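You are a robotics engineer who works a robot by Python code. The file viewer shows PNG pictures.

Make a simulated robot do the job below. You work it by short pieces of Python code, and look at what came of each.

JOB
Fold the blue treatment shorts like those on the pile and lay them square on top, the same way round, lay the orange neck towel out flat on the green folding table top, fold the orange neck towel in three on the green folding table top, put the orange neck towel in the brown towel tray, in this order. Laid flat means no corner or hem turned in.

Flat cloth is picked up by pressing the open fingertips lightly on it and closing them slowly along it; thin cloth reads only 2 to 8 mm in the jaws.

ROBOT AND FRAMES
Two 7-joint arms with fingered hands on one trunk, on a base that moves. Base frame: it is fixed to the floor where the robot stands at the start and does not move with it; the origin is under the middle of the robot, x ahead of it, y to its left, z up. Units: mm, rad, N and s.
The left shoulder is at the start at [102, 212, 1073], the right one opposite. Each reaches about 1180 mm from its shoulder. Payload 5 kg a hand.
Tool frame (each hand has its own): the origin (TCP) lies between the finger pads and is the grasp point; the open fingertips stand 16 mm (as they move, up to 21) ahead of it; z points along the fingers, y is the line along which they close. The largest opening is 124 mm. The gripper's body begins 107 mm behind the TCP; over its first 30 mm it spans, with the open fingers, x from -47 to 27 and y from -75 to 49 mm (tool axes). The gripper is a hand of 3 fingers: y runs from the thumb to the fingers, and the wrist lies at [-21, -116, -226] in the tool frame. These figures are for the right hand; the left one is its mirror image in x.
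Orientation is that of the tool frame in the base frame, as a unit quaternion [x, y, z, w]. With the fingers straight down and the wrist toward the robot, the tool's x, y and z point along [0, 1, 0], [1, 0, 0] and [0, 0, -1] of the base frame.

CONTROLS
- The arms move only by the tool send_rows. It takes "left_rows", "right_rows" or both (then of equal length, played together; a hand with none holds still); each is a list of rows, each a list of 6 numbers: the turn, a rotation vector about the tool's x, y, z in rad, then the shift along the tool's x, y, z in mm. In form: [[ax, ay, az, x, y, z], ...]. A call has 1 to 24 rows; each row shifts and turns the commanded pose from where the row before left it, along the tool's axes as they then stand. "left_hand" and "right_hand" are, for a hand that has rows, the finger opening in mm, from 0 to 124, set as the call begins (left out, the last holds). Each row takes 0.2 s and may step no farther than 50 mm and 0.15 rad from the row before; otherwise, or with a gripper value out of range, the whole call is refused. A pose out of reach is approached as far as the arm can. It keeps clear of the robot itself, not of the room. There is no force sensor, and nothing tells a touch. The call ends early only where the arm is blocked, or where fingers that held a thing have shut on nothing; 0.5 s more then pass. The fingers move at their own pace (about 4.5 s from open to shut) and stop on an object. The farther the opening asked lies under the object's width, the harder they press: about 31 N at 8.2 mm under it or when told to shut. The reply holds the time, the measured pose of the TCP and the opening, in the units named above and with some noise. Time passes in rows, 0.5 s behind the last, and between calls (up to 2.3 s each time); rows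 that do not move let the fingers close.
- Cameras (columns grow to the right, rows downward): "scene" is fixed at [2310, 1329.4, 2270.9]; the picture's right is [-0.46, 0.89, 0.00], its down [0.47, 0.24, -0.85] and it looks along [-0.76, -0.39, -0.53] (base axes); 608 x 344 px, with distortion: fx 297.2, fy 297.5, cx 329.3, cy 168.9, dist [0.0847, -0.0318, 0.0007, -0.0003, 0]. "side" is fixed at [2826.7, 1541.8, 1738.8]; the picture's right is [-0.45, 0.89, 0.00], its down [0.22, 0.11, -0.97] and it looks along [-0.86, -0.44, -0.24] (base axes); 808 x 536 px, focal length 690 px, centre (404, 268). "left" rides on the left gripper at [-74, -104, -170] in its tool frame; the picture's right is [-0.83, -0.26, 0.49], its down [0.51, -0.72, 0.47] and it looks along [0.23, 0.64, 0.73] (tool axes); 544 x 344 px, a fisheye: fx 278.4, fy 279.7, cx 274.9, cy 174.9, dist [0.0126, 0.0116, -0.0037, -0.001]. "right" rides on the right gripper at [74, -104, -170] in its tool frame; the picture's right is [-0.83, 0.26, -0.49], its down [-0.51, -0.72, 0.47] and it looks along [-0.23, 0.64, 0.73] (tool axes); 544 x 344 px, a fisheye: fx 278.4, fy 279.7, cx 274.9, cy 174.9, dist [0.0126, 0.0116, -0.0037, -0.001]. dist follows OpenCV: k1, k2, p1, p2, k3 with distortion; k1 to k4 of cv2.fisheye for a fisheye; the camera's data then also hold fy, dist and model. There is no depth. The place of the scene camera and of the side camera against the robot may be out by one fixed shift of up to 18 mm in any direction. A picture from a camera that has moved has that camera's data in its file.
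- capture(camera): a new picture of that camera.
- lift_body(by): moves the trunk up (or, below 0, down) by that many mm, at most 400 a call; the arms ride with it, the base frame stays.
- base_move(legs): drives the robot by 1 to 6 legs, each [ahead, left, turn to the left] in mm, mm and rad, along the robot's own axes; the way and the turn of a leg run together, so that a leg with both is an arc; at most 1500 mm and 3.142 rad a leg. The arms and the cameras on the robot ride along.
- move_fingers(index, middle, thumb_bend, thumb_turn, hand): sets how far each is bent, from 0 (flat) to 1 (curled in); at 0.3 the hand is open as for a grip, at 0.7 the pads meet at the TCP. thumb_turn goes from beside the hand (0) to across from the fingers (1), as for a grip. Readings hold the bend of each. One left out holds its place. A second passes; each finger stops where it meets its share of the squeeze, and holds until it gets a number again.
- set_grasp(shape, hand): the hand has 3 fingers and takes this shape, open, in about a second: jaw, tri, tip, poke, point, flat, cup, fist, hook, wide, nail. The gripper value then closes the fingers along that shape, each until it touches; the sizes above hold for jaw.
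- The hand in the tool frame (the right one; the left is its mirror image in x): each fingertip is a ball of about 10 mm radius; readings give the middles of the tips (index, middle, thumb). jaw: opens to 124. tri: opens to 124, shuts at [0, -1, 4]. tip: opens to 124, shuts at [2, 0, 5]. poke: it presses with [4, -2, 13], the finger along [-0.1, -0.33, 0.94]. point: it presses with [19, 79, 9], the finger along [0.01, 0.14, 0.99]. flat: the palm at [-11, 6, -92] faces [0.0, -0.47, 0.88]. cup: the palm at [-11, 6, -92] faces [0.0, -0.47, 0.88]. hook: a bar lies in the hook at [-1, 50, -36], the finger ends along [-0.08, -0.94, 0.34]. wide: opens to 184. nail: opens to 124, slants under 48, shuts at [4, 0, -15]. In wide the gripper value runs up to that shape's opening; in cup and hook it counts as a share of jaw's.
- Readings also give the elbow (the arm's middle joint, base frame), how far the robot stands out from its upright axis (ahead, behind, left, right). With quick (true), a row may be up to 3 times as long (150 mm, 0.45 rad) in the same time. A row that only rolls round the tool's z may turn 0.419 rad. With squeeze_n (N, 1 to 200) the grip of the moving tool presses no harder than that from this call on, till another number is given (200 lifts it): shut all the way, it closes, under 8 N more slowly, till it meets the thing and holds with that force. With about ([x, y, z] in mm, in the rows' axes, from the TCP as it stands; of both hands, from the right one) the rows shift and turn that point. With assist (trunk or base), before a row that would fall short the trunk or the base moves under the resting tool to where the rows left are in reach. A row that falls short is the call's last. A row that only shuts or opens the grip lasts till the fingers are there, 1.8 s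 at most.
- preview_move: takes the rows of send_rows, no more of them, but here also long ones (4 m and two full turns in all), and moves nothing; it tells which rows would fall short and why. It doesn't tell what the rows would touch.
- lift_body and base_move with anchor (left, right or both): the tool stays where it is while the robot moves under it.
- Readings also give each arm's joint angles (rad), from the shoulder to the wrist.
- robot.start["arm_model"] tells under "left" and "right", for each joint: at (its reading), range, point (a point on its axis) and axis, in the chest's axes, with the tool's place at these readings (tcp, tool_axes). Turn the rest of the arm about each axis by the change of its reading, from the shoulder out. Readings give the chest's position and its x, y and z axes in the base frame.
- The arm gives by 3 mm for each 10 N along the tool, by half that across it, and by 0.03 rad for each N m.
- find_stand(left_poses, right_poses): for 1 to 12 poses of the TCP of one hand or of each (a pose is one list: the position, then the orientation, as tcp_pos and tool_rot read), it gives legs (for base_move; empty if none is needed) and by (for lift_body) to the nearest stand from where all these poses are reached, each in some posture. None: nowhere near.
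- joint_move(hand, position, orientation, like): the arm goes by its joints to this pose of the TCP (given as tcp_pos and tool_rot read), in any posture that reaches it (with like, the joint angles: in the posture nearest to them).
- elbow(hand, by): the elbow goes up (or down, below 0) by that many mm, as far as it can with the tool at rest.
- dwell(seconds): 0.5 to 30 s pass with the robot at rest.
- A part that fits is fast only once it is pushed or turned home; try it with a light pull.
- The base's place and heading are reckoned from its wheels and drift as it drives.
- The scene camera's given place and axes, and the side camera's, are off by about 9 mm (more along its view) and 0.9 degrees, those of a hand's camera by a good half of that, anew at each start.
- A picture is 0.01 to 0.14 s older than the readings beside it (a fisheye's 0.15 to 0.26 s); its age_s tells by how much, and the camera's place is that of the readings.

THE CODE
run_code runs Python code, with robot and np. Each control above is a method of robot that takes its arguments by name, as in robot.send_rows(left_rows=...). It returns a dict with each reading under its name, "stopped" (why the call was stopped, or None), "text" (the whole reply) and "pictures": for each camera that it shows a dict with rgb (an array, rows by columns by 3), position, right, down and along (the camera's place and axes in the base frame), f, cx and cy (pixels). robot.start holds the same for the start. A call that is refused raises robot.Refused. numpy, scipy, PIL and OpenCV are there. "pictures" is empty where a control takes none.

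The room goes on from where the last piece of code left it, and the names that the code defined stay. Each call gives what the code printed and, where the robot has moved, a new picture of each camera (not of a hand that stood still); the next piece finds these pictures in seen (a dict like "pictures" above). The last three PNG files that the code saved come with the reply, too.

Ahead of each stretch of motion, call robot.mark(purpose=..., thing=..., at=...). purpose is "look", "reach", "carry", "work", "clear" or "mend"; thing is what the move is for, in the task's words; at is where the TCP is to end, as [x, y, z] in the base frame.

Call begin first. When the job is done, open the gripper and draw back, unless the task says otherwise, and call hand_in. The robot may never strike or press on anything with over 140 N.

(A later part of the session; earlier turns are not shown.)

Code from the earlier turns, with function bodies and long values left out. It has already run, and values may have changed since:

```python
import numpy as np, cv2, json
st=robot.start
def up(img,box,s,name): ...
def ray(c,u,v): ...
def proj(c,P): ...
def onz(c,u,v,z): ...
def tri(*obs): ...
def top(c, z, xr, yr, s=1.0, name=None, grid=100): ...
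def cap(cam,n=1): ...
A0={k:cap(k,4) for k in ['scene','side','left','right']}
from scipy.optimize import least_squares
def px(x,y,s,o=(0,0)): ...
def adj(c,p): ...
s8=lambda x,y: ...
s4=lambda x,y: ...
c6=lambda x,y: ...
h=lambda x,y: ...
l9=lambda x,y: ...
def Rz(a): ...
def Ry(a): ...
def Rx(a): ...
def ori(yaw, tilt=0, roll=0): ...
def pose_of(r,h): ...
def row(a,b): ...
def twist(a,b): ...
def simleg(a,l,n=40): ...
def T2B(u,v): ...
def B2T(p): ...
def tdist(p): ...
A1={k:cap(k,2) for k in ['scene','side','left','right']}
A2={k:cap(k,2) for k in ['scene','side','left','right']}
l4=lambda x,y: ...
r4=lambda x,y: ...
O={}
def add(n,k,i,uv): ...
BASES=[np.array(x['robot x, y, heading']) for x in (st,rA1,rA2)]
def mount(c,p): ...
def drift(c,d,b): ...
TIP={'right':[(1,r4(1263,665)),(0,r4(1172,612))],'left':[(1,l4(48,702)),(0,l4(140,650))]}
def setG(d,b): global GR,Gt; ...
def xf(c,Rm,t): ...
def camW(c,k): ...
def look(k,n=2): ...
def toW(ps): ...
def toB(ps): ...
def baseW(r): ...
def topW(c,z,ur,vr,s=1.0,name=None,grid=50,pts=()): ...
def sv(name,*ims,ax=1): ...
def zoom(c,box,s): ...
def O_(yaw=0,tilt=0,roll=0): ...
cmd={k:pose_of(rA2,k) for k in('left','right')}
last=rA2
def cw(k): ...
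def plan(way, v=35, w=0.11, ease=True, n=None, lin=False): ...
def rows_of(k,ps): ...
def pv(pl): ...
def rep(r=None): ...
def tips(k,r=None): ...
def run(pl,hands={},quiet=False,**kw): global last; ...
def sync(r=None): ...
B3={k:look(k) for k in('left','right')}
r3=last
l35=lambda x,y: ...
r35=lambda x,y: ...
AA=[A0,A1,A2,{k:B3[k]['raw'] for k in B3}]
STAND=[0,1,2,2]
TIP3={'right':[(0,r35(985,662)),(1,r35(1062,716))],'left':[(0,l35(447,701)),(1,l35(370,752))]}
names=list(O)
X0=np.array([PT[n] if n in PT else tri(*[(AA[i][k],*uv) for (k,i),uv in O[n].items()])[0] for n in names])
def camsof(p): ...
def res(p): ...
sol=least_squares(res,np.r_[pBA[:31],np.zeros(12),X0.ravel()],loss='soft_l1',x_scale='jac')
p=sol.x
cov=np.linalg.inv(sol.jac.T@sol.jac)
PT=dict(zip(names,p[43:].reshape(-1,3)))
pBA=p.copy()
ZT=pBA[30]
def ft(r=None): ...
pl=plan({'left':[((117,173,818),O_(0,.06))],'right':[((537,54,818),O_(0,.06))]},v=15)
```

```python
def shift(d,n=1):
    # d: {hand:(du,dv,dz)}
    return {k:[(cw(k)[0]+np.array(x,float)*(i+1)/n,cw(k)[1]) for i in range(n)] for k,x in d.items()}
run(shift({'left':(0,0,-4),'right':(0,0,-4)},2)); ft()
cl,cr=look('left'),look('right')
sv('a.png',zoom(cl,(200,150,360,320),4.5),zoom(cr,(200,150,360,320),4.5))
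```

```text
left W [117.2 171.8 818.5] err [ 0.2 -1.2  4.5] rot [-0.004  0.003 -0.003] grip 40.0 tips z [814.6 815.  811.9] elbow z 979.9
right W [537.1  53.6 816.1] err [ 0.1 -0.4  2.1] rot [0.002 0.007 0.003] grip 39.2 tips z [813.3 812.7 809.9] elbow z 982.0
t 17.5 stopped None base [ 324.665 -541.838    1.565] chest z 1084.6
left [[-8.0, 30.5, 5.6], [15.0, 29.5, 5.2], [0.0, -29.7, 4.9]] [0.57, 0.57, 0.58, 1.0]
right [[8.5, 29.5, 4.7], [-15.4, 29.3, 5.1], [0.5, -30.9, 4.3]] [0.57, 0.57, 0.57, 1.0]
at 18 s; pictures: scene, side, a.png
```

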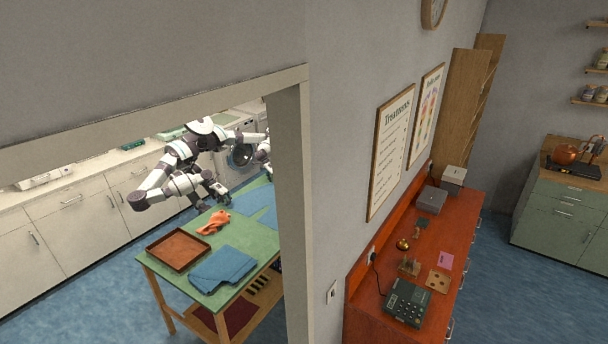

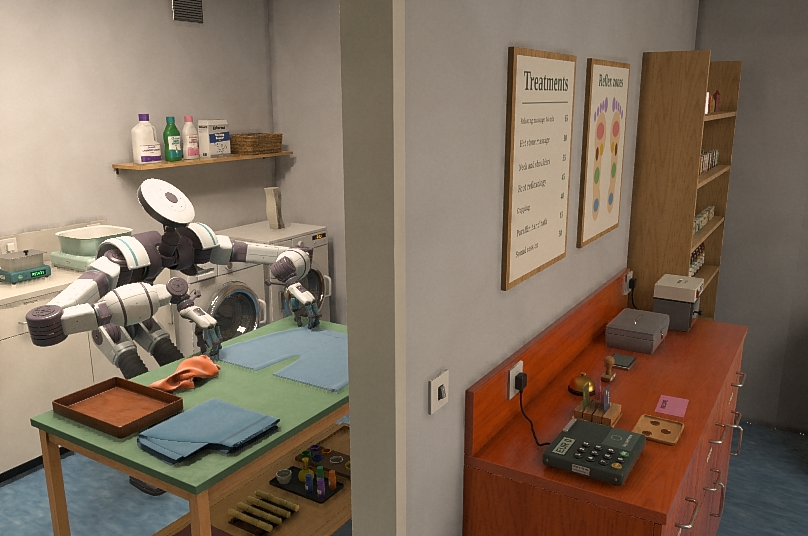

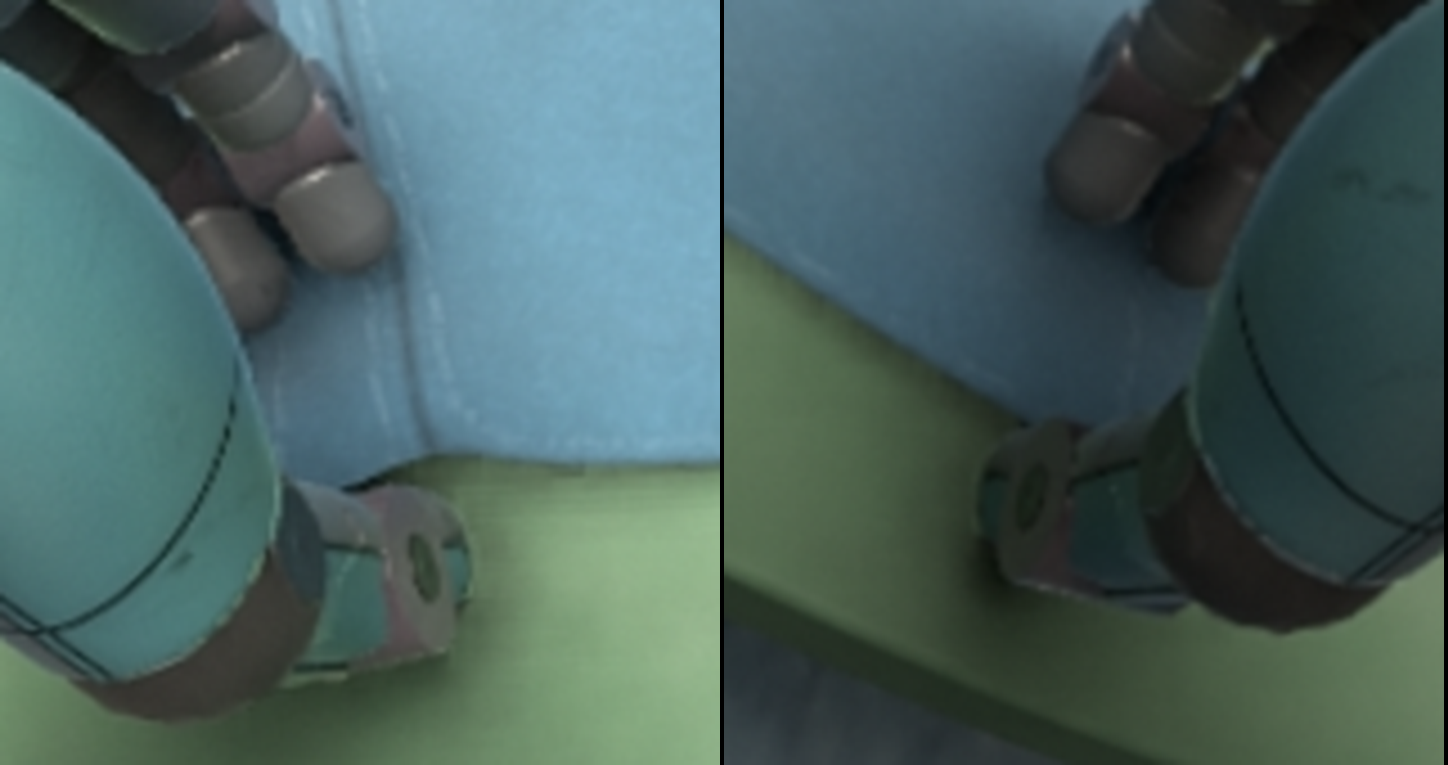

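```python
pl=shift({'left':(0,15,2),'right':(0,15,0)},8)
for k in pl: pl[k]+=[pl[k][-1]]*2
run(pl,{'left':0,'right':0}); ft()
cl,cr=look('left'),look('right')
sv('a.png',zoom(cl,(200,130,380,320),4),zoom(cr,(180,130,360,320),4))
```

```text
left W [117.4 187.9 817.9] err [ 0.4 -0.1  1.9] rot [ 0.002  0.003 -0.003] grip 0.0 tips z [812.3 815.6 813. ] elbow z 977.0
right W [536.9  69.  814.7] err [-0.1  0.   0.7] rot [0.002 0.001 0.005] grip 0.0 tips z [809.9 810.9 811.1] elbow z 978.9
t 20.0 stopped None base [ 324.657 -541.739    1.565] chest z 1084.4
left [[-9.8, 5.2, 5.9], [15.6, 2.1, 2.5], [0.1, -13.1, 4.1]] [0.69, 0.72, 0.7, 1.0]
right [[9.8, 2.6, 5.0], [-15.7, -1.1, 3.7], [-0.5, -6.4, 3.2]] [0.7, 0.72, 0.7, 1.0]
at 20 s; pictures: scene, right, left, side, a.png
```

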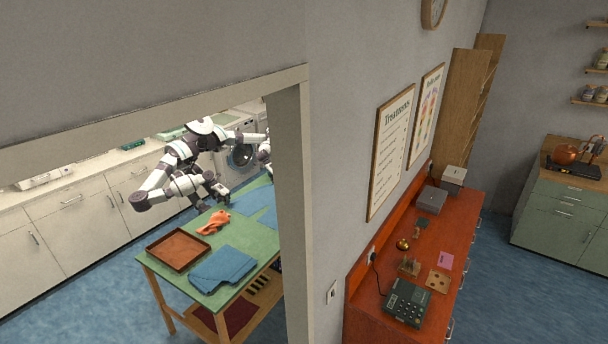

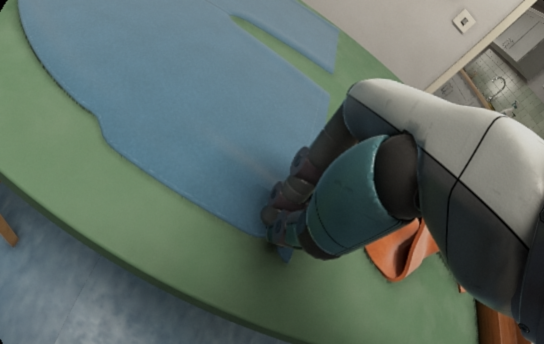

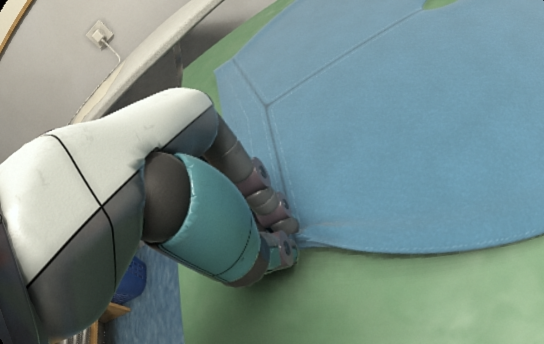

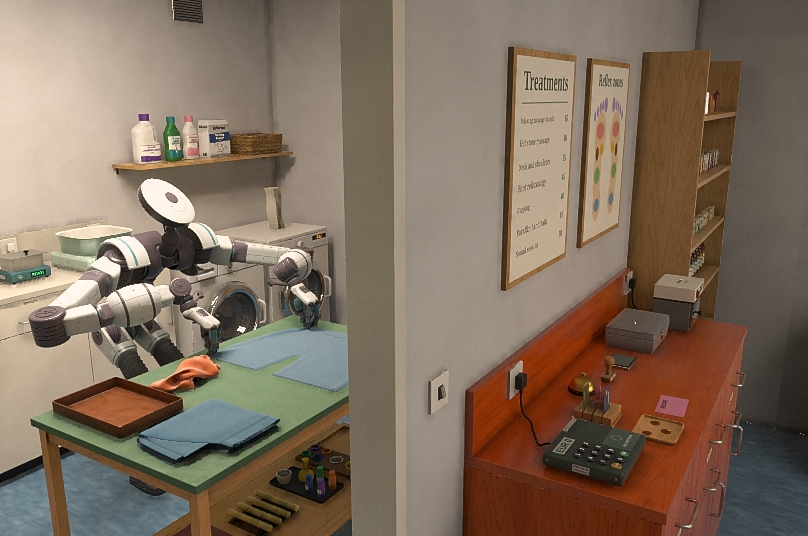

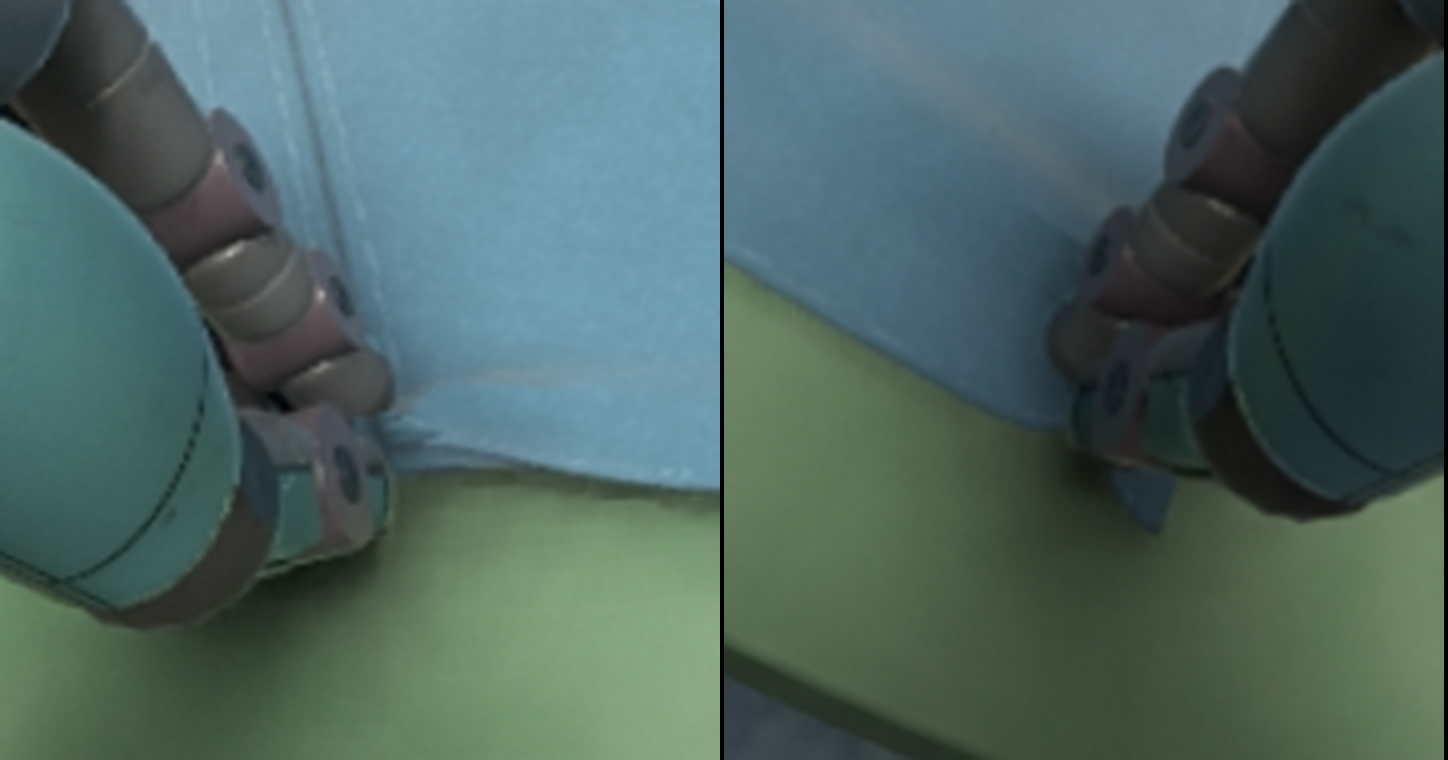

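```python
robot.mark(purpose='work',thing='blue treatment shorts',at=list(toB(((537,655,835),np.eye(3)))[0]))
pl=plan({'left':[((117,194,845),O_(0,.04))],'right':[((537,78,855),O_(0,.04))]},v=14)
run(pl); ft()
cl,cr=look('left'),look('right')
sv('a.png',zoom(cl,(200,130,380,320),4),zoom(cr,(180,130,360,320),4))
sv('b.png',zoom(look('side',1),(170,280,350,400),7))
```

```text
left W [117.5 193.8 844.8] err [ 0.5 -0.2 -0.2] rot [-0.     0.002 -0.003] grip 0.0 tips z [839.1 841.7 840.2] elbow z 986.8
right W [536.6  78.1 854.6] err [-0.4  0.1 -0.4] rot [ 0.004 -0.002  0.005] grip 0.0 tips z [849.6 849.9 851.1] elbow z 995.1
t 21.7 stopped None base [ 324.657 -541.739    1.565] chest z 1085.2
left [[-9.8, 5.2, 5.9], [15.3, 0.6, 3.2], [0.1, -13.1, 4.1]] [0.69, 0.72, 0.7, 1.0]
right [[8.2, 6.8, 5.3], [-14.2, 5.0, 5.0], [-0.5, -6.4, 3.2]] [0.7, 0.71, 0.7, 1.0]
at 22 s; pictures: scene, right, left, side, a.png, b.png
```

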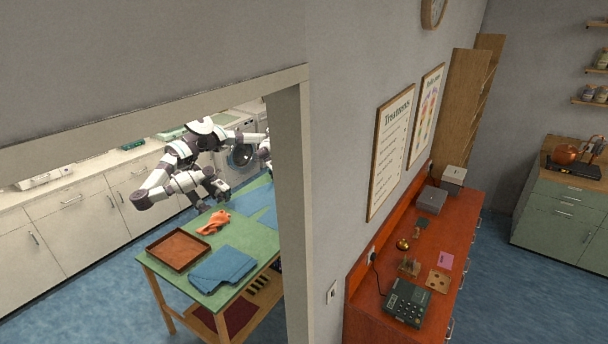

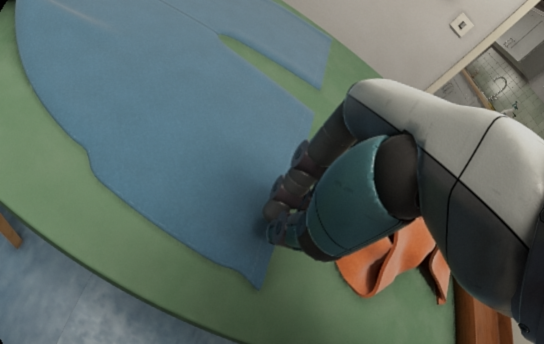

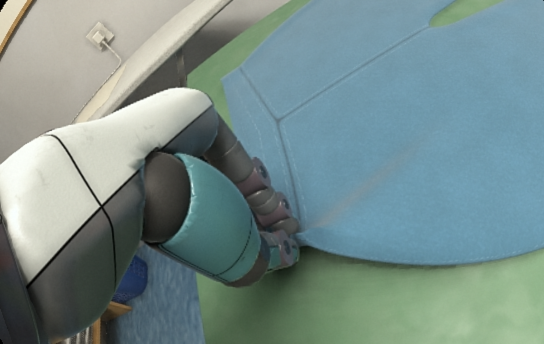

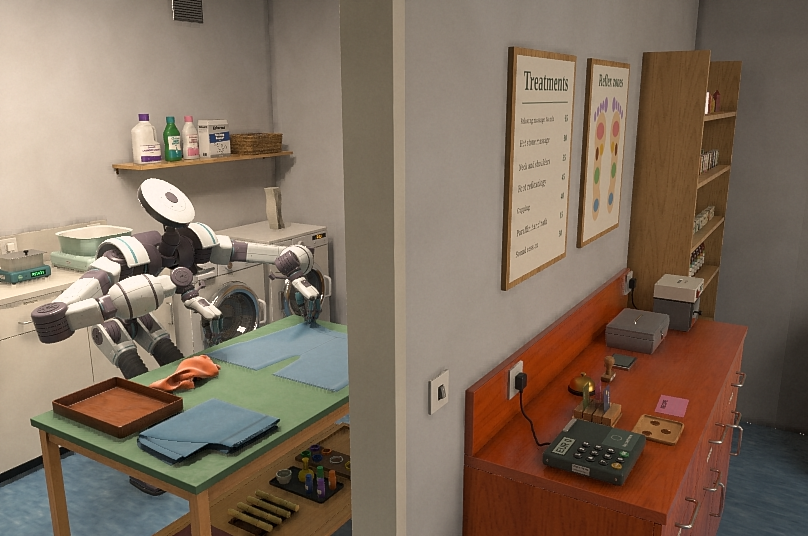

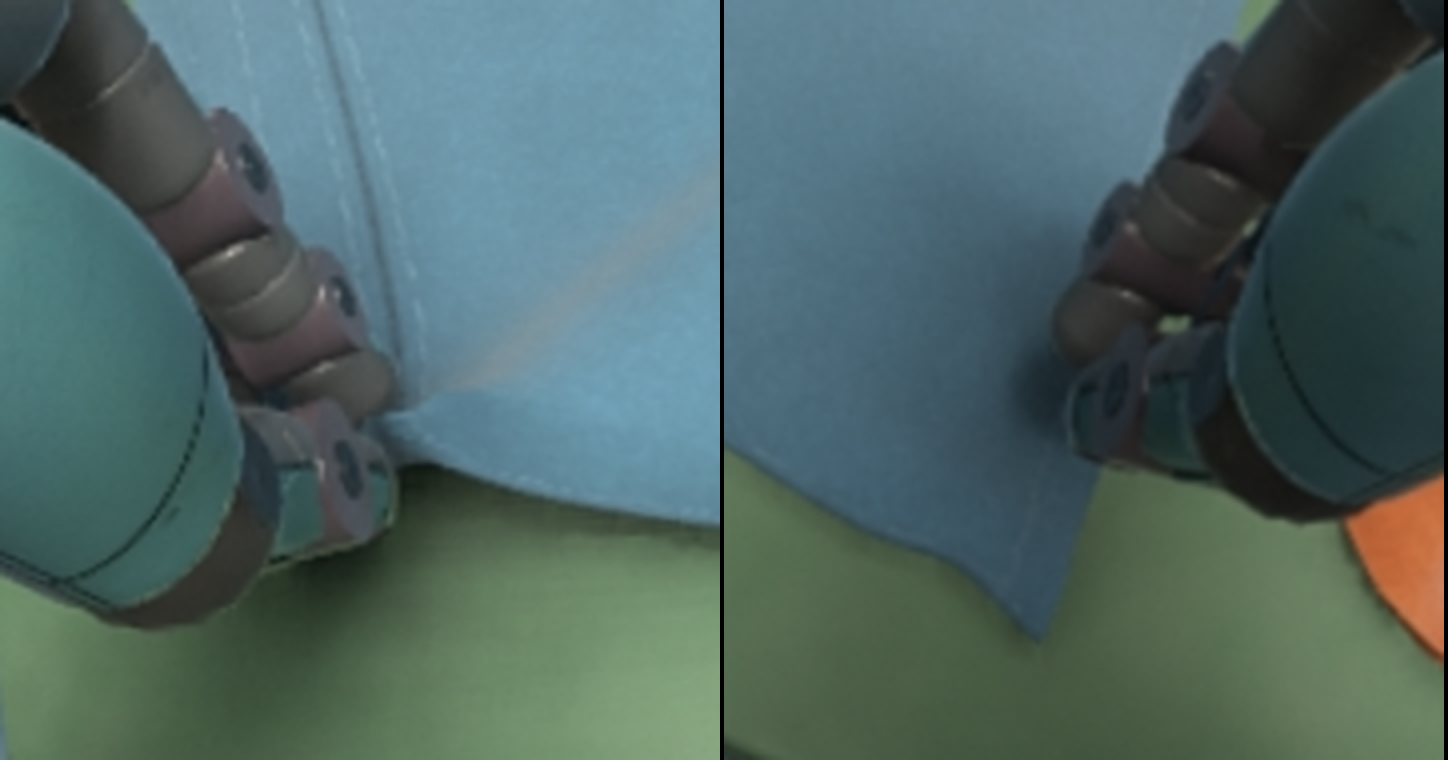

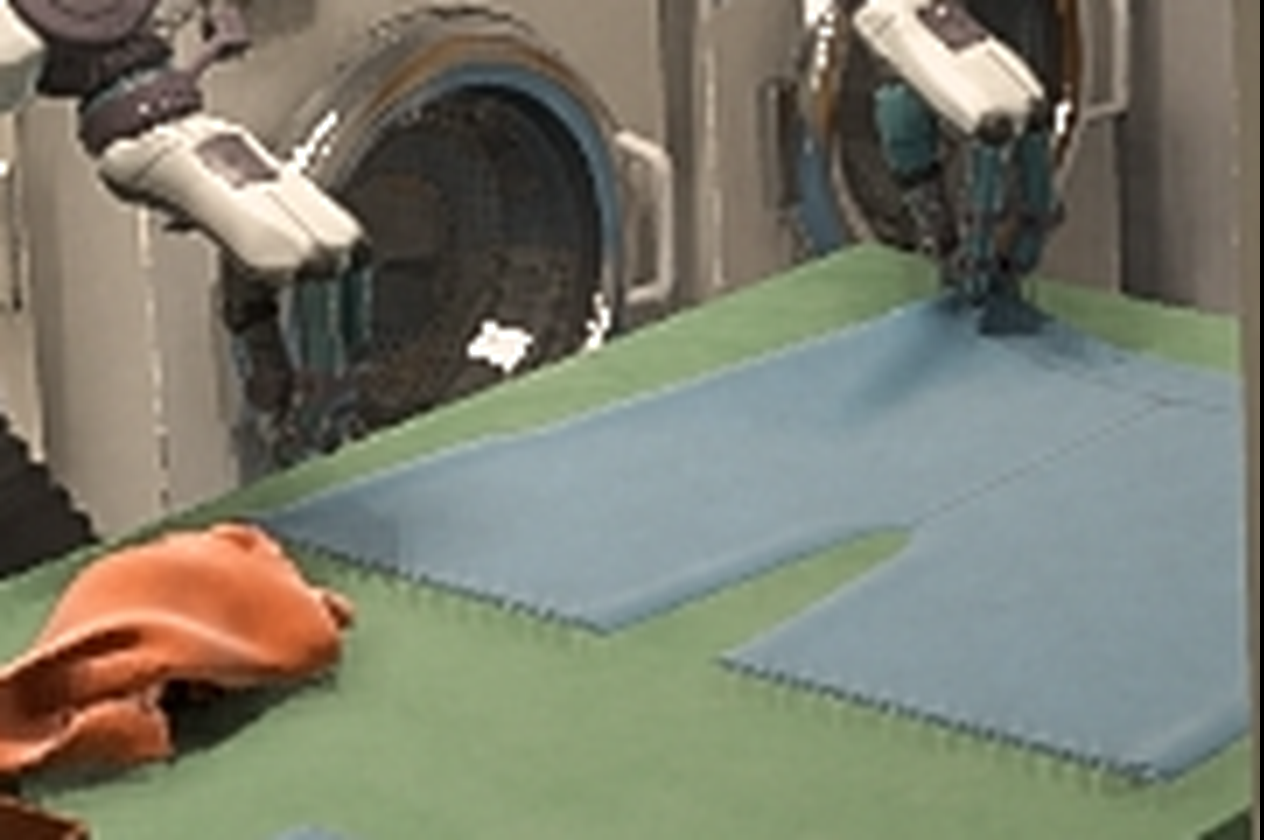

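```python
sv('a.png',topW(cr,803,(440,640),(-20,180),4,grid=20,pts=tips('right')),topW(cr,803,(50,700),(0,720),1.1))
```

```text
at 22 s; pictures: a.png
```

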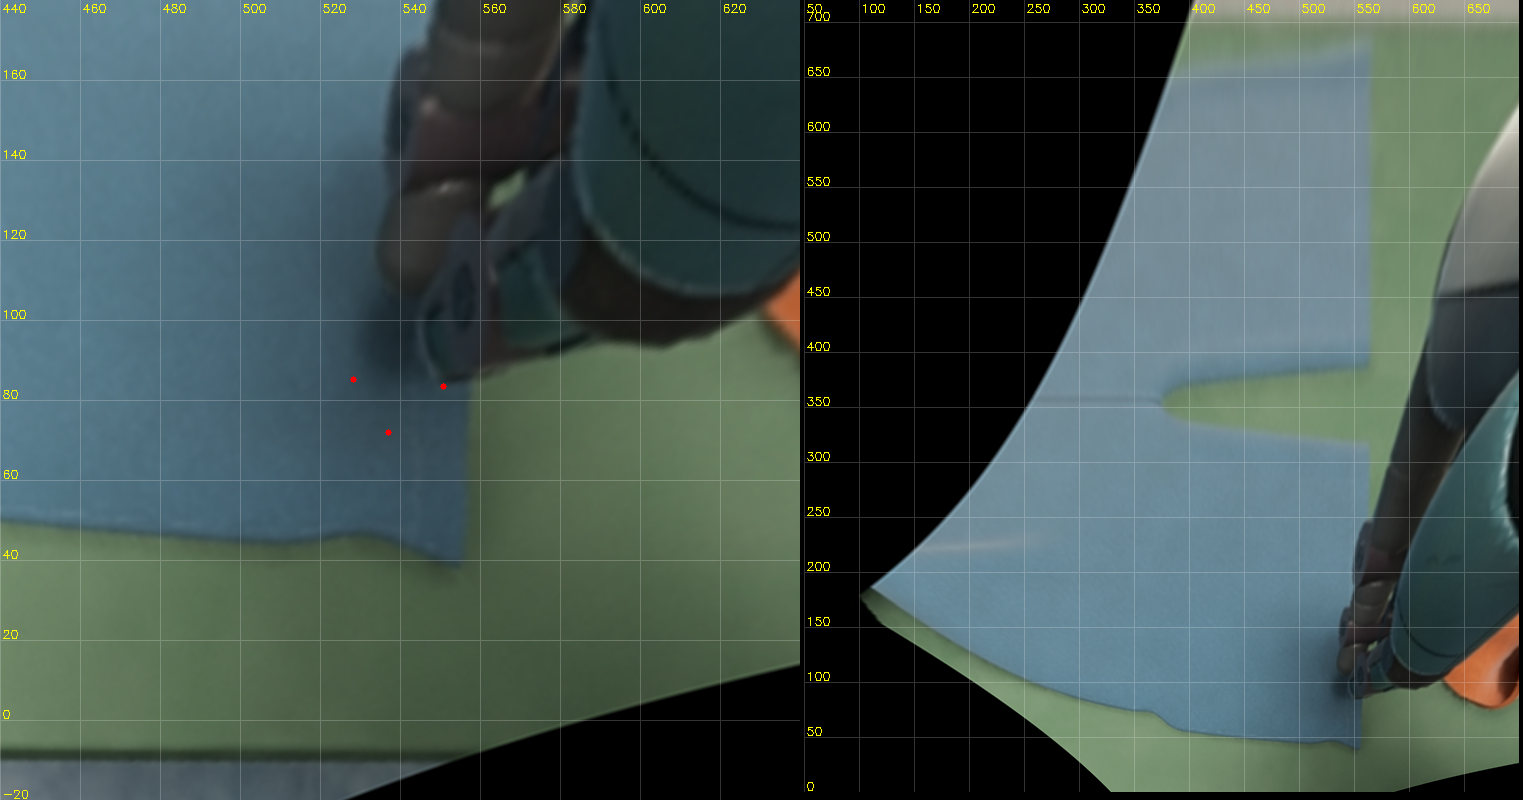

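```python
robot.mark(purpose='mend',thing='blue treatment shorts',at=list(toB(((529,71,815),np.eye(3)))[0]))
pl=plan({'right':[((529,70,826),O_(0,.03)),((529,70,811),O_(0,.03))]},v=8,n=8)
run(pl,{'right':38}); ft()
cr=look('right'); a=zoom(cr,(180,130,360,320),4)
pl=shift({'right':(0,8,-1)},8); pl['right']+=[pl['right'][-1]]*2
run(pl,{'right':0}); ft()
cr=look('right'); sv('a.png',a,zoom(cr,(180,130,360,320),4))
```

```text
left W [117.5 193.3 845.1] err [ 0.5 -0.7  0.1] rot [-0.     0.002 -0.003] grip 0.0 tips z [839.4 842.  840.5] elbow z 986.8
right W [528.6  69.7 814.5] err [-0.4 -0.3  3.5] rot [-0.002  0.003  0.003] grip 38.5 tips z [810.4 811.1 810.2] elbow z 977.1
t 24.1 stopped None base [ 324.665 -541.838    1.565] chest z 1085.2
left [[-9.8, 5.2, 5.9], [15.3, 0.6, 3.2], [0.1, -13.1, 4.1]] [0.69, 0.72, 0.7, 1.0]
right [[8.8, 29.5, 5.0], [-16.4, 28.9, 4.2], [0.2, -29.6, 3.5]] [0.57, 0.58, 0.58, 1.0]
left W [116.8 193.2 845.4] err [-0.2 -0.8  0.4] rot [ 0.    -0.    -0.003] grip 0.0 tips z [839.7 842.2 840.8] elbow z 986.8
right W [527.6  77.7 814.9] err [-1.4 -0.3  4.9] rot [0.002 0.005 0.005] grip 0.0 tips z [810.8 811.  811.1] elbow z 975.8
t 26.6 stopped None base [ 324.657 -541.739    1.565] chest z 1085.2
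left [[-9.8, 5.2, 5.9], [15.3, 0.6, 3.2], [0.1, -13.1, 4.1]] [0.69, 0.72, 0.7, 1.0]
right [[9.5, -1.0, 4.1], [-16.4, 4.0, 3.9], [-1.2, -13.3, 3.4]] [0.71, 0.71, 0.7, 1.0]
at 27 s; pictures: scene, right, side, a.png
```

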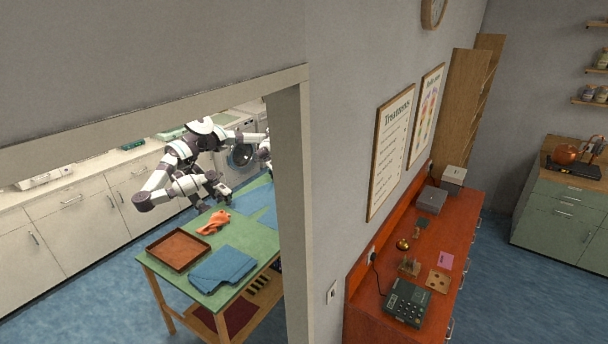

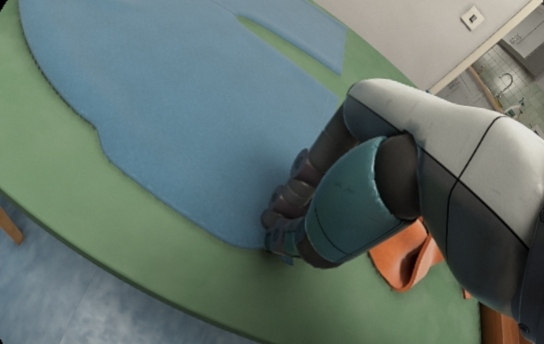

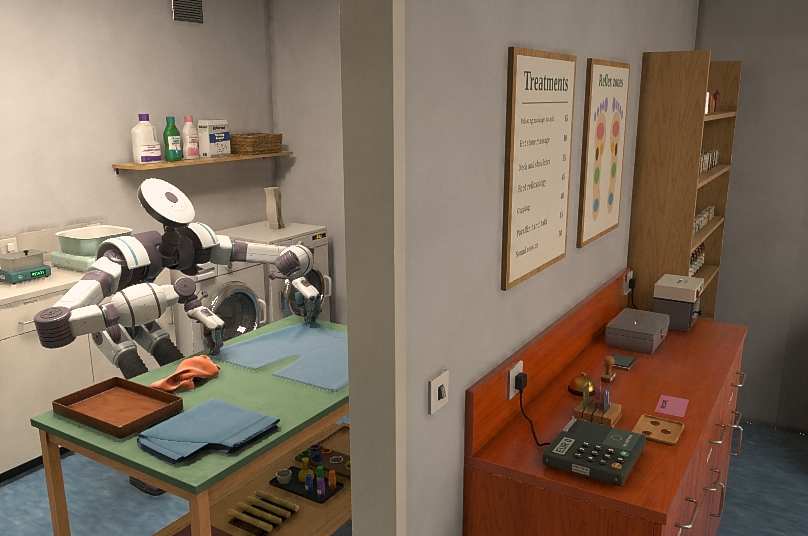

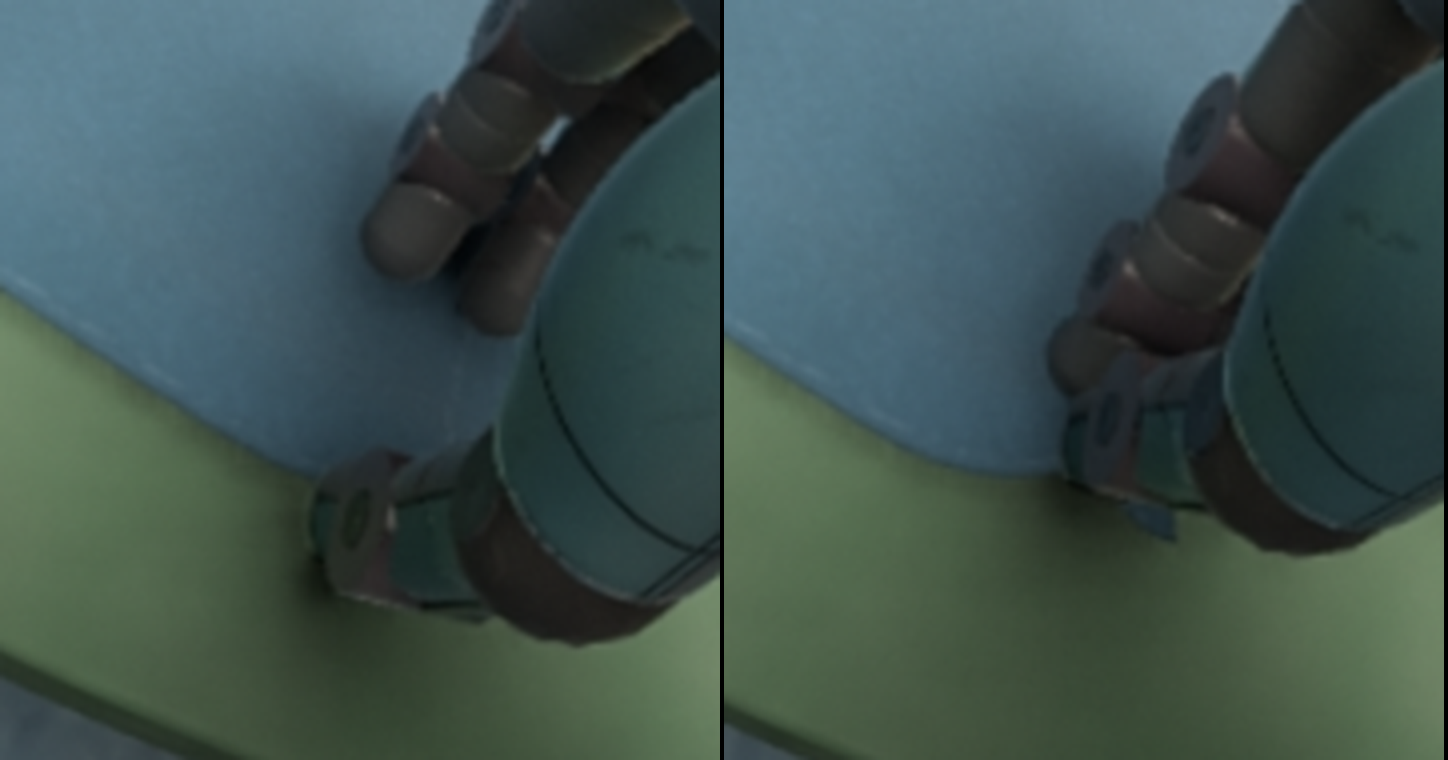

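```python
pl=plan({'right':[((529,86,845),O_(0,.03))]},v=12)
run(pl); ft()
cr=look('right'); sv('a.png',zoom(cr,(180,130,360,320),4),zoom(look('side',1),(170,280,280,400),6))
```

```text
left W [117.6 194.1 844.9] err [ 0.6  0.1 -0.1] rot [-0.     0.002 -0.003] grip 0.0 tips z [839.2 841.8 840.3] elbow z 986.8
right W [529.3  86.2 844.4] err [ 0.3  0.2 -0.6] rot [0.002 0.001 0.003] grip 0.0 tips z [841.5 838.8 840.7] elbow z 985.1
t 28.2 stopped None base [ 324.657 -541.739    1.565] chest z 1085.2
left [[-9.8, 5.2, 5.9], [15.3, 0.6, 3.2], [0.1, -13.1, 4.1]] [0.69, 0.72, 0.7, 1.0]
right [[8.4, -2.8, 2.8], [-15.6, 4.7, 5.7], [-4.1, -10.4, 3.4]] [0.72, 0.71, 0.7, 1.0]
at 28 s; pictures: scene, right, side, a.png
```

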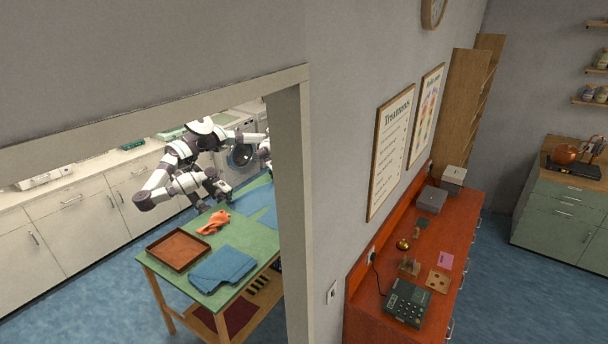

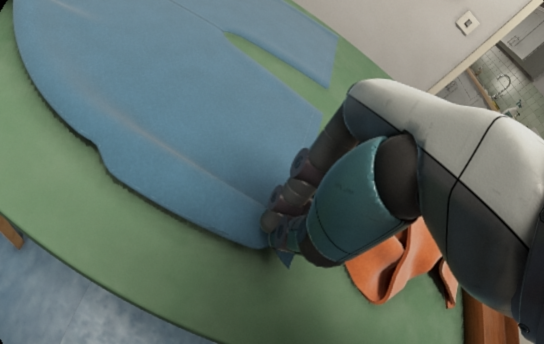

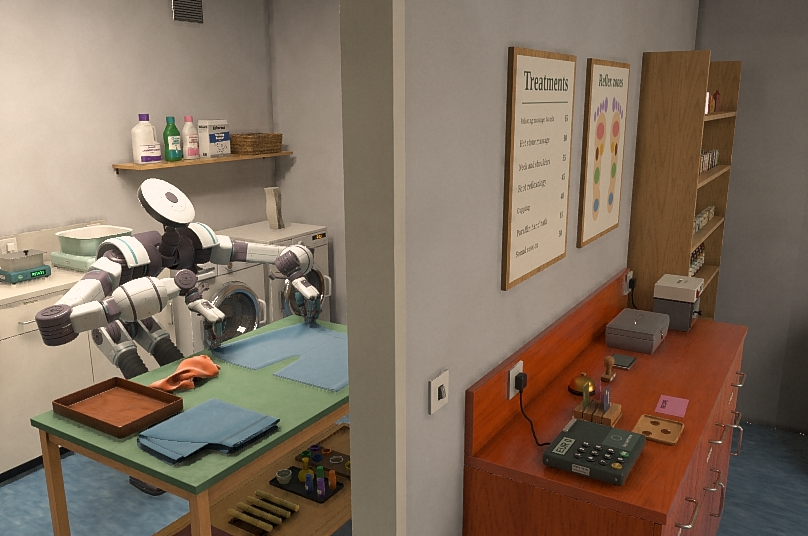

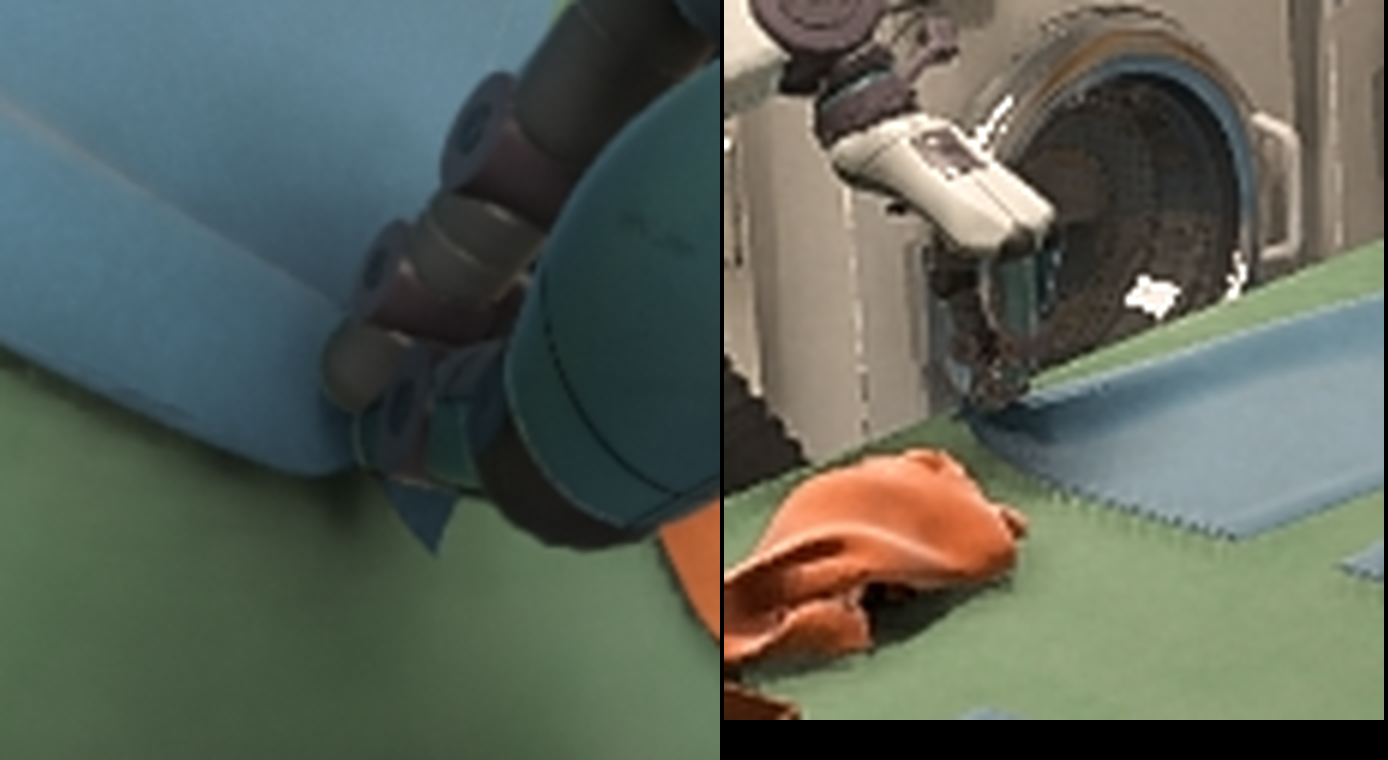

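```python
robot.mark(purpose='work',thing='blue treatment shorts',at=list(toB(((529,610,835),np.eye(3)))[0]))
pl=plan({'left':[((118,208,875),O_(0,-.2)),((120,238,905),O_(0,-.55))],'right':[((528,135,925),O_(0,-.2)),((526,238,990),O_(0,-.55))]},v=22,w=.07)
if pv(pl):
    run(pl); ft()
    cl,cr=look('left'),look('right'); sv('a.png',zoom(look('side',1),(150,220,350,400),6))
```

```text
12 rows: every row is in reach
left W [121.1 238.2 904.6] err [ 1.1  0.2 -0.4] rot [ 0.003  0.002 -0.001] grip 0.0 tips z [898.1 901.1 907.1] elbow z 1027.9
right W [525.7 238.5 989.2] err [-0.3  0.5 -0.8] rot [ 0.003 -0.002  0.007] grip 0.0 tips z [988.3 981.9 991.7] elbow z 1106.0
t 31.1 stopped None base [ 324.657 -541.739    1.565] chest z 1084.4
left [[-9.2, 3.7, 5.3], [14.8, 2.7, 2.5], [1.5, -11.2, 3.9]] [0.7, 0.72, 0.7, 1.0]
right [[8.4, -2.8, 2.8], [-15.6, 4.7, 5.7], [-4.5, -9.7, 3.0]] [0.72, 0.71, 0.7, 1.0]
at 31 s; pictures: scene, right, left, side, a.png
```

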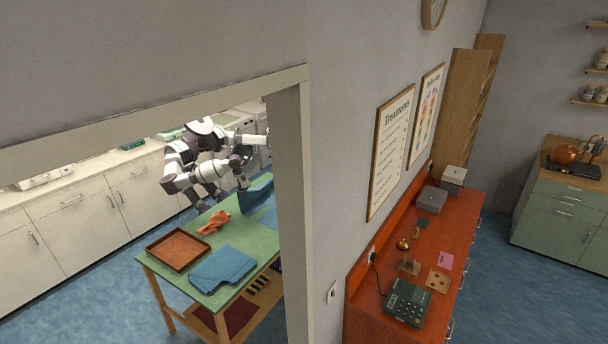

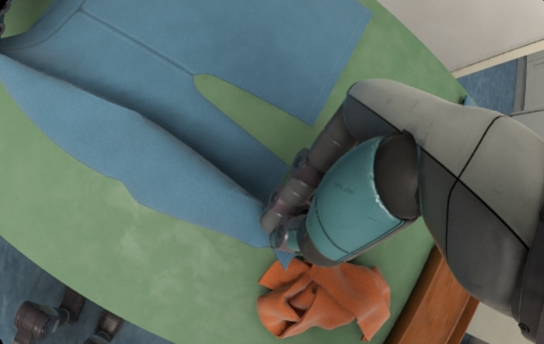

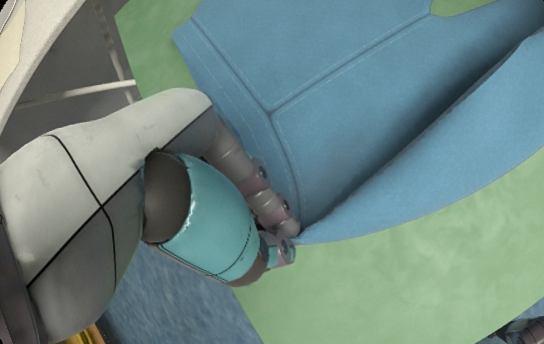

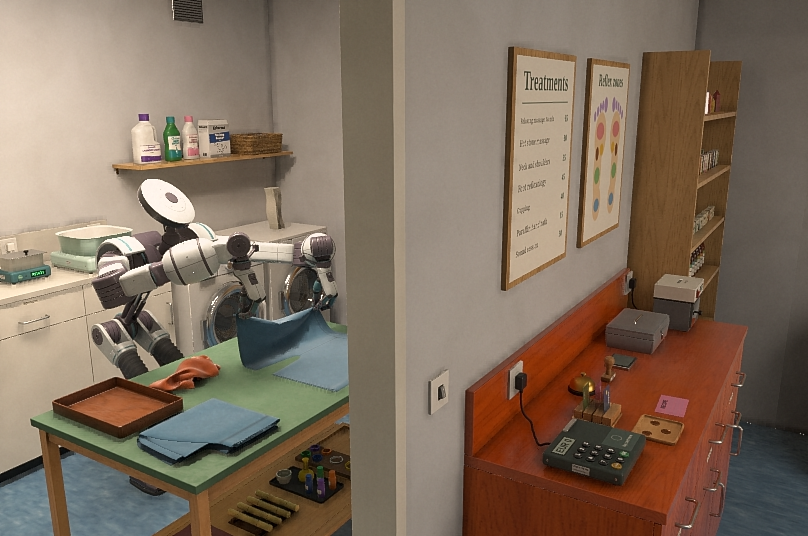

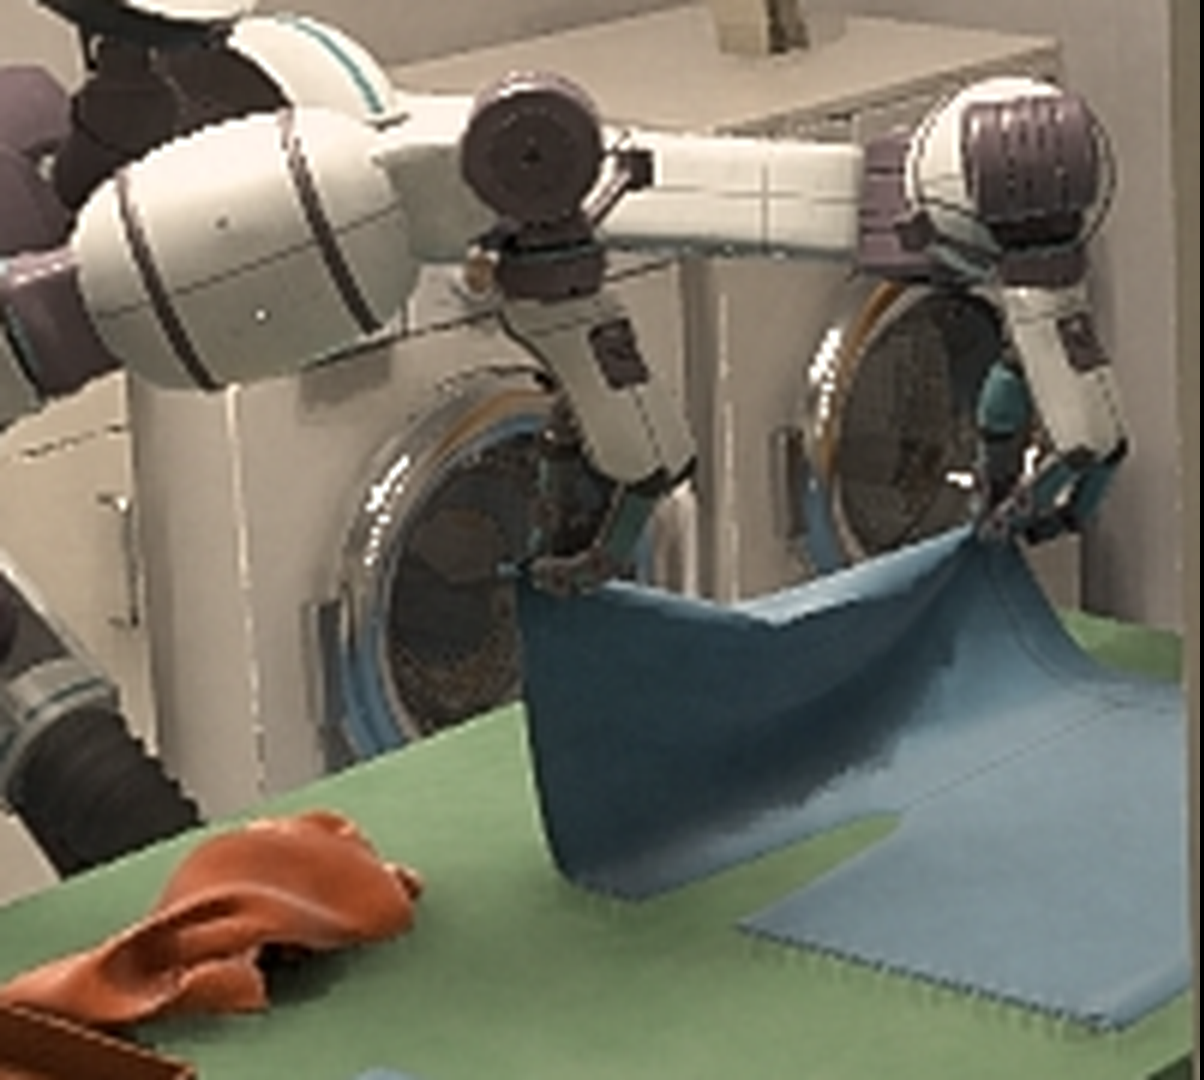

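```python
def bmove(legs,**kw):
    global last
    b0=np.array(last['robot x, y, heading']); t0=last['time_s']
    last=robot.base_move(legs=legs,**kw); b1=np.array(last['robot x, y, heading'])
    Rm=Rz(b1[2]-b0[2]); o0=np.array([b0[0],b0[1],0]); o1=np.array([b1[0],b1[1],0])
    anc=kw.get('anchor')
    for k in cmd:
        if anc in(k,'both'): continue
        cmd[k]=(Rm@(cmd[k][0]-o0)+o1,Rm@cmd[k][1])
    rep(); return last
bmove([[235,0,0]])
cl,cr=look('left'),look('right'); sv('a.png',zoom(look('side',1),(150,220,350,400),6))
```

```text
left W [121.1 468.3 905.1] err [-3.   4.2  0.1] rot [0.003 0.002 0.002] grip 0.0 tips z [899.9 899.9 907.5] elbow z 1028.0
right W [526.6 468.1 990.1] err [-3.6  6.   0.1] rot [-0.002  0.001  0.009] grip 0.0 tips z [989.2 982.8 992.6] elbow z 1106.0
t 34.9 stopped None base [ 324.874 -316.666    1.56 ] chest z 1084.3
at 35 s; pictures: scene, right, left, side, a.png
```

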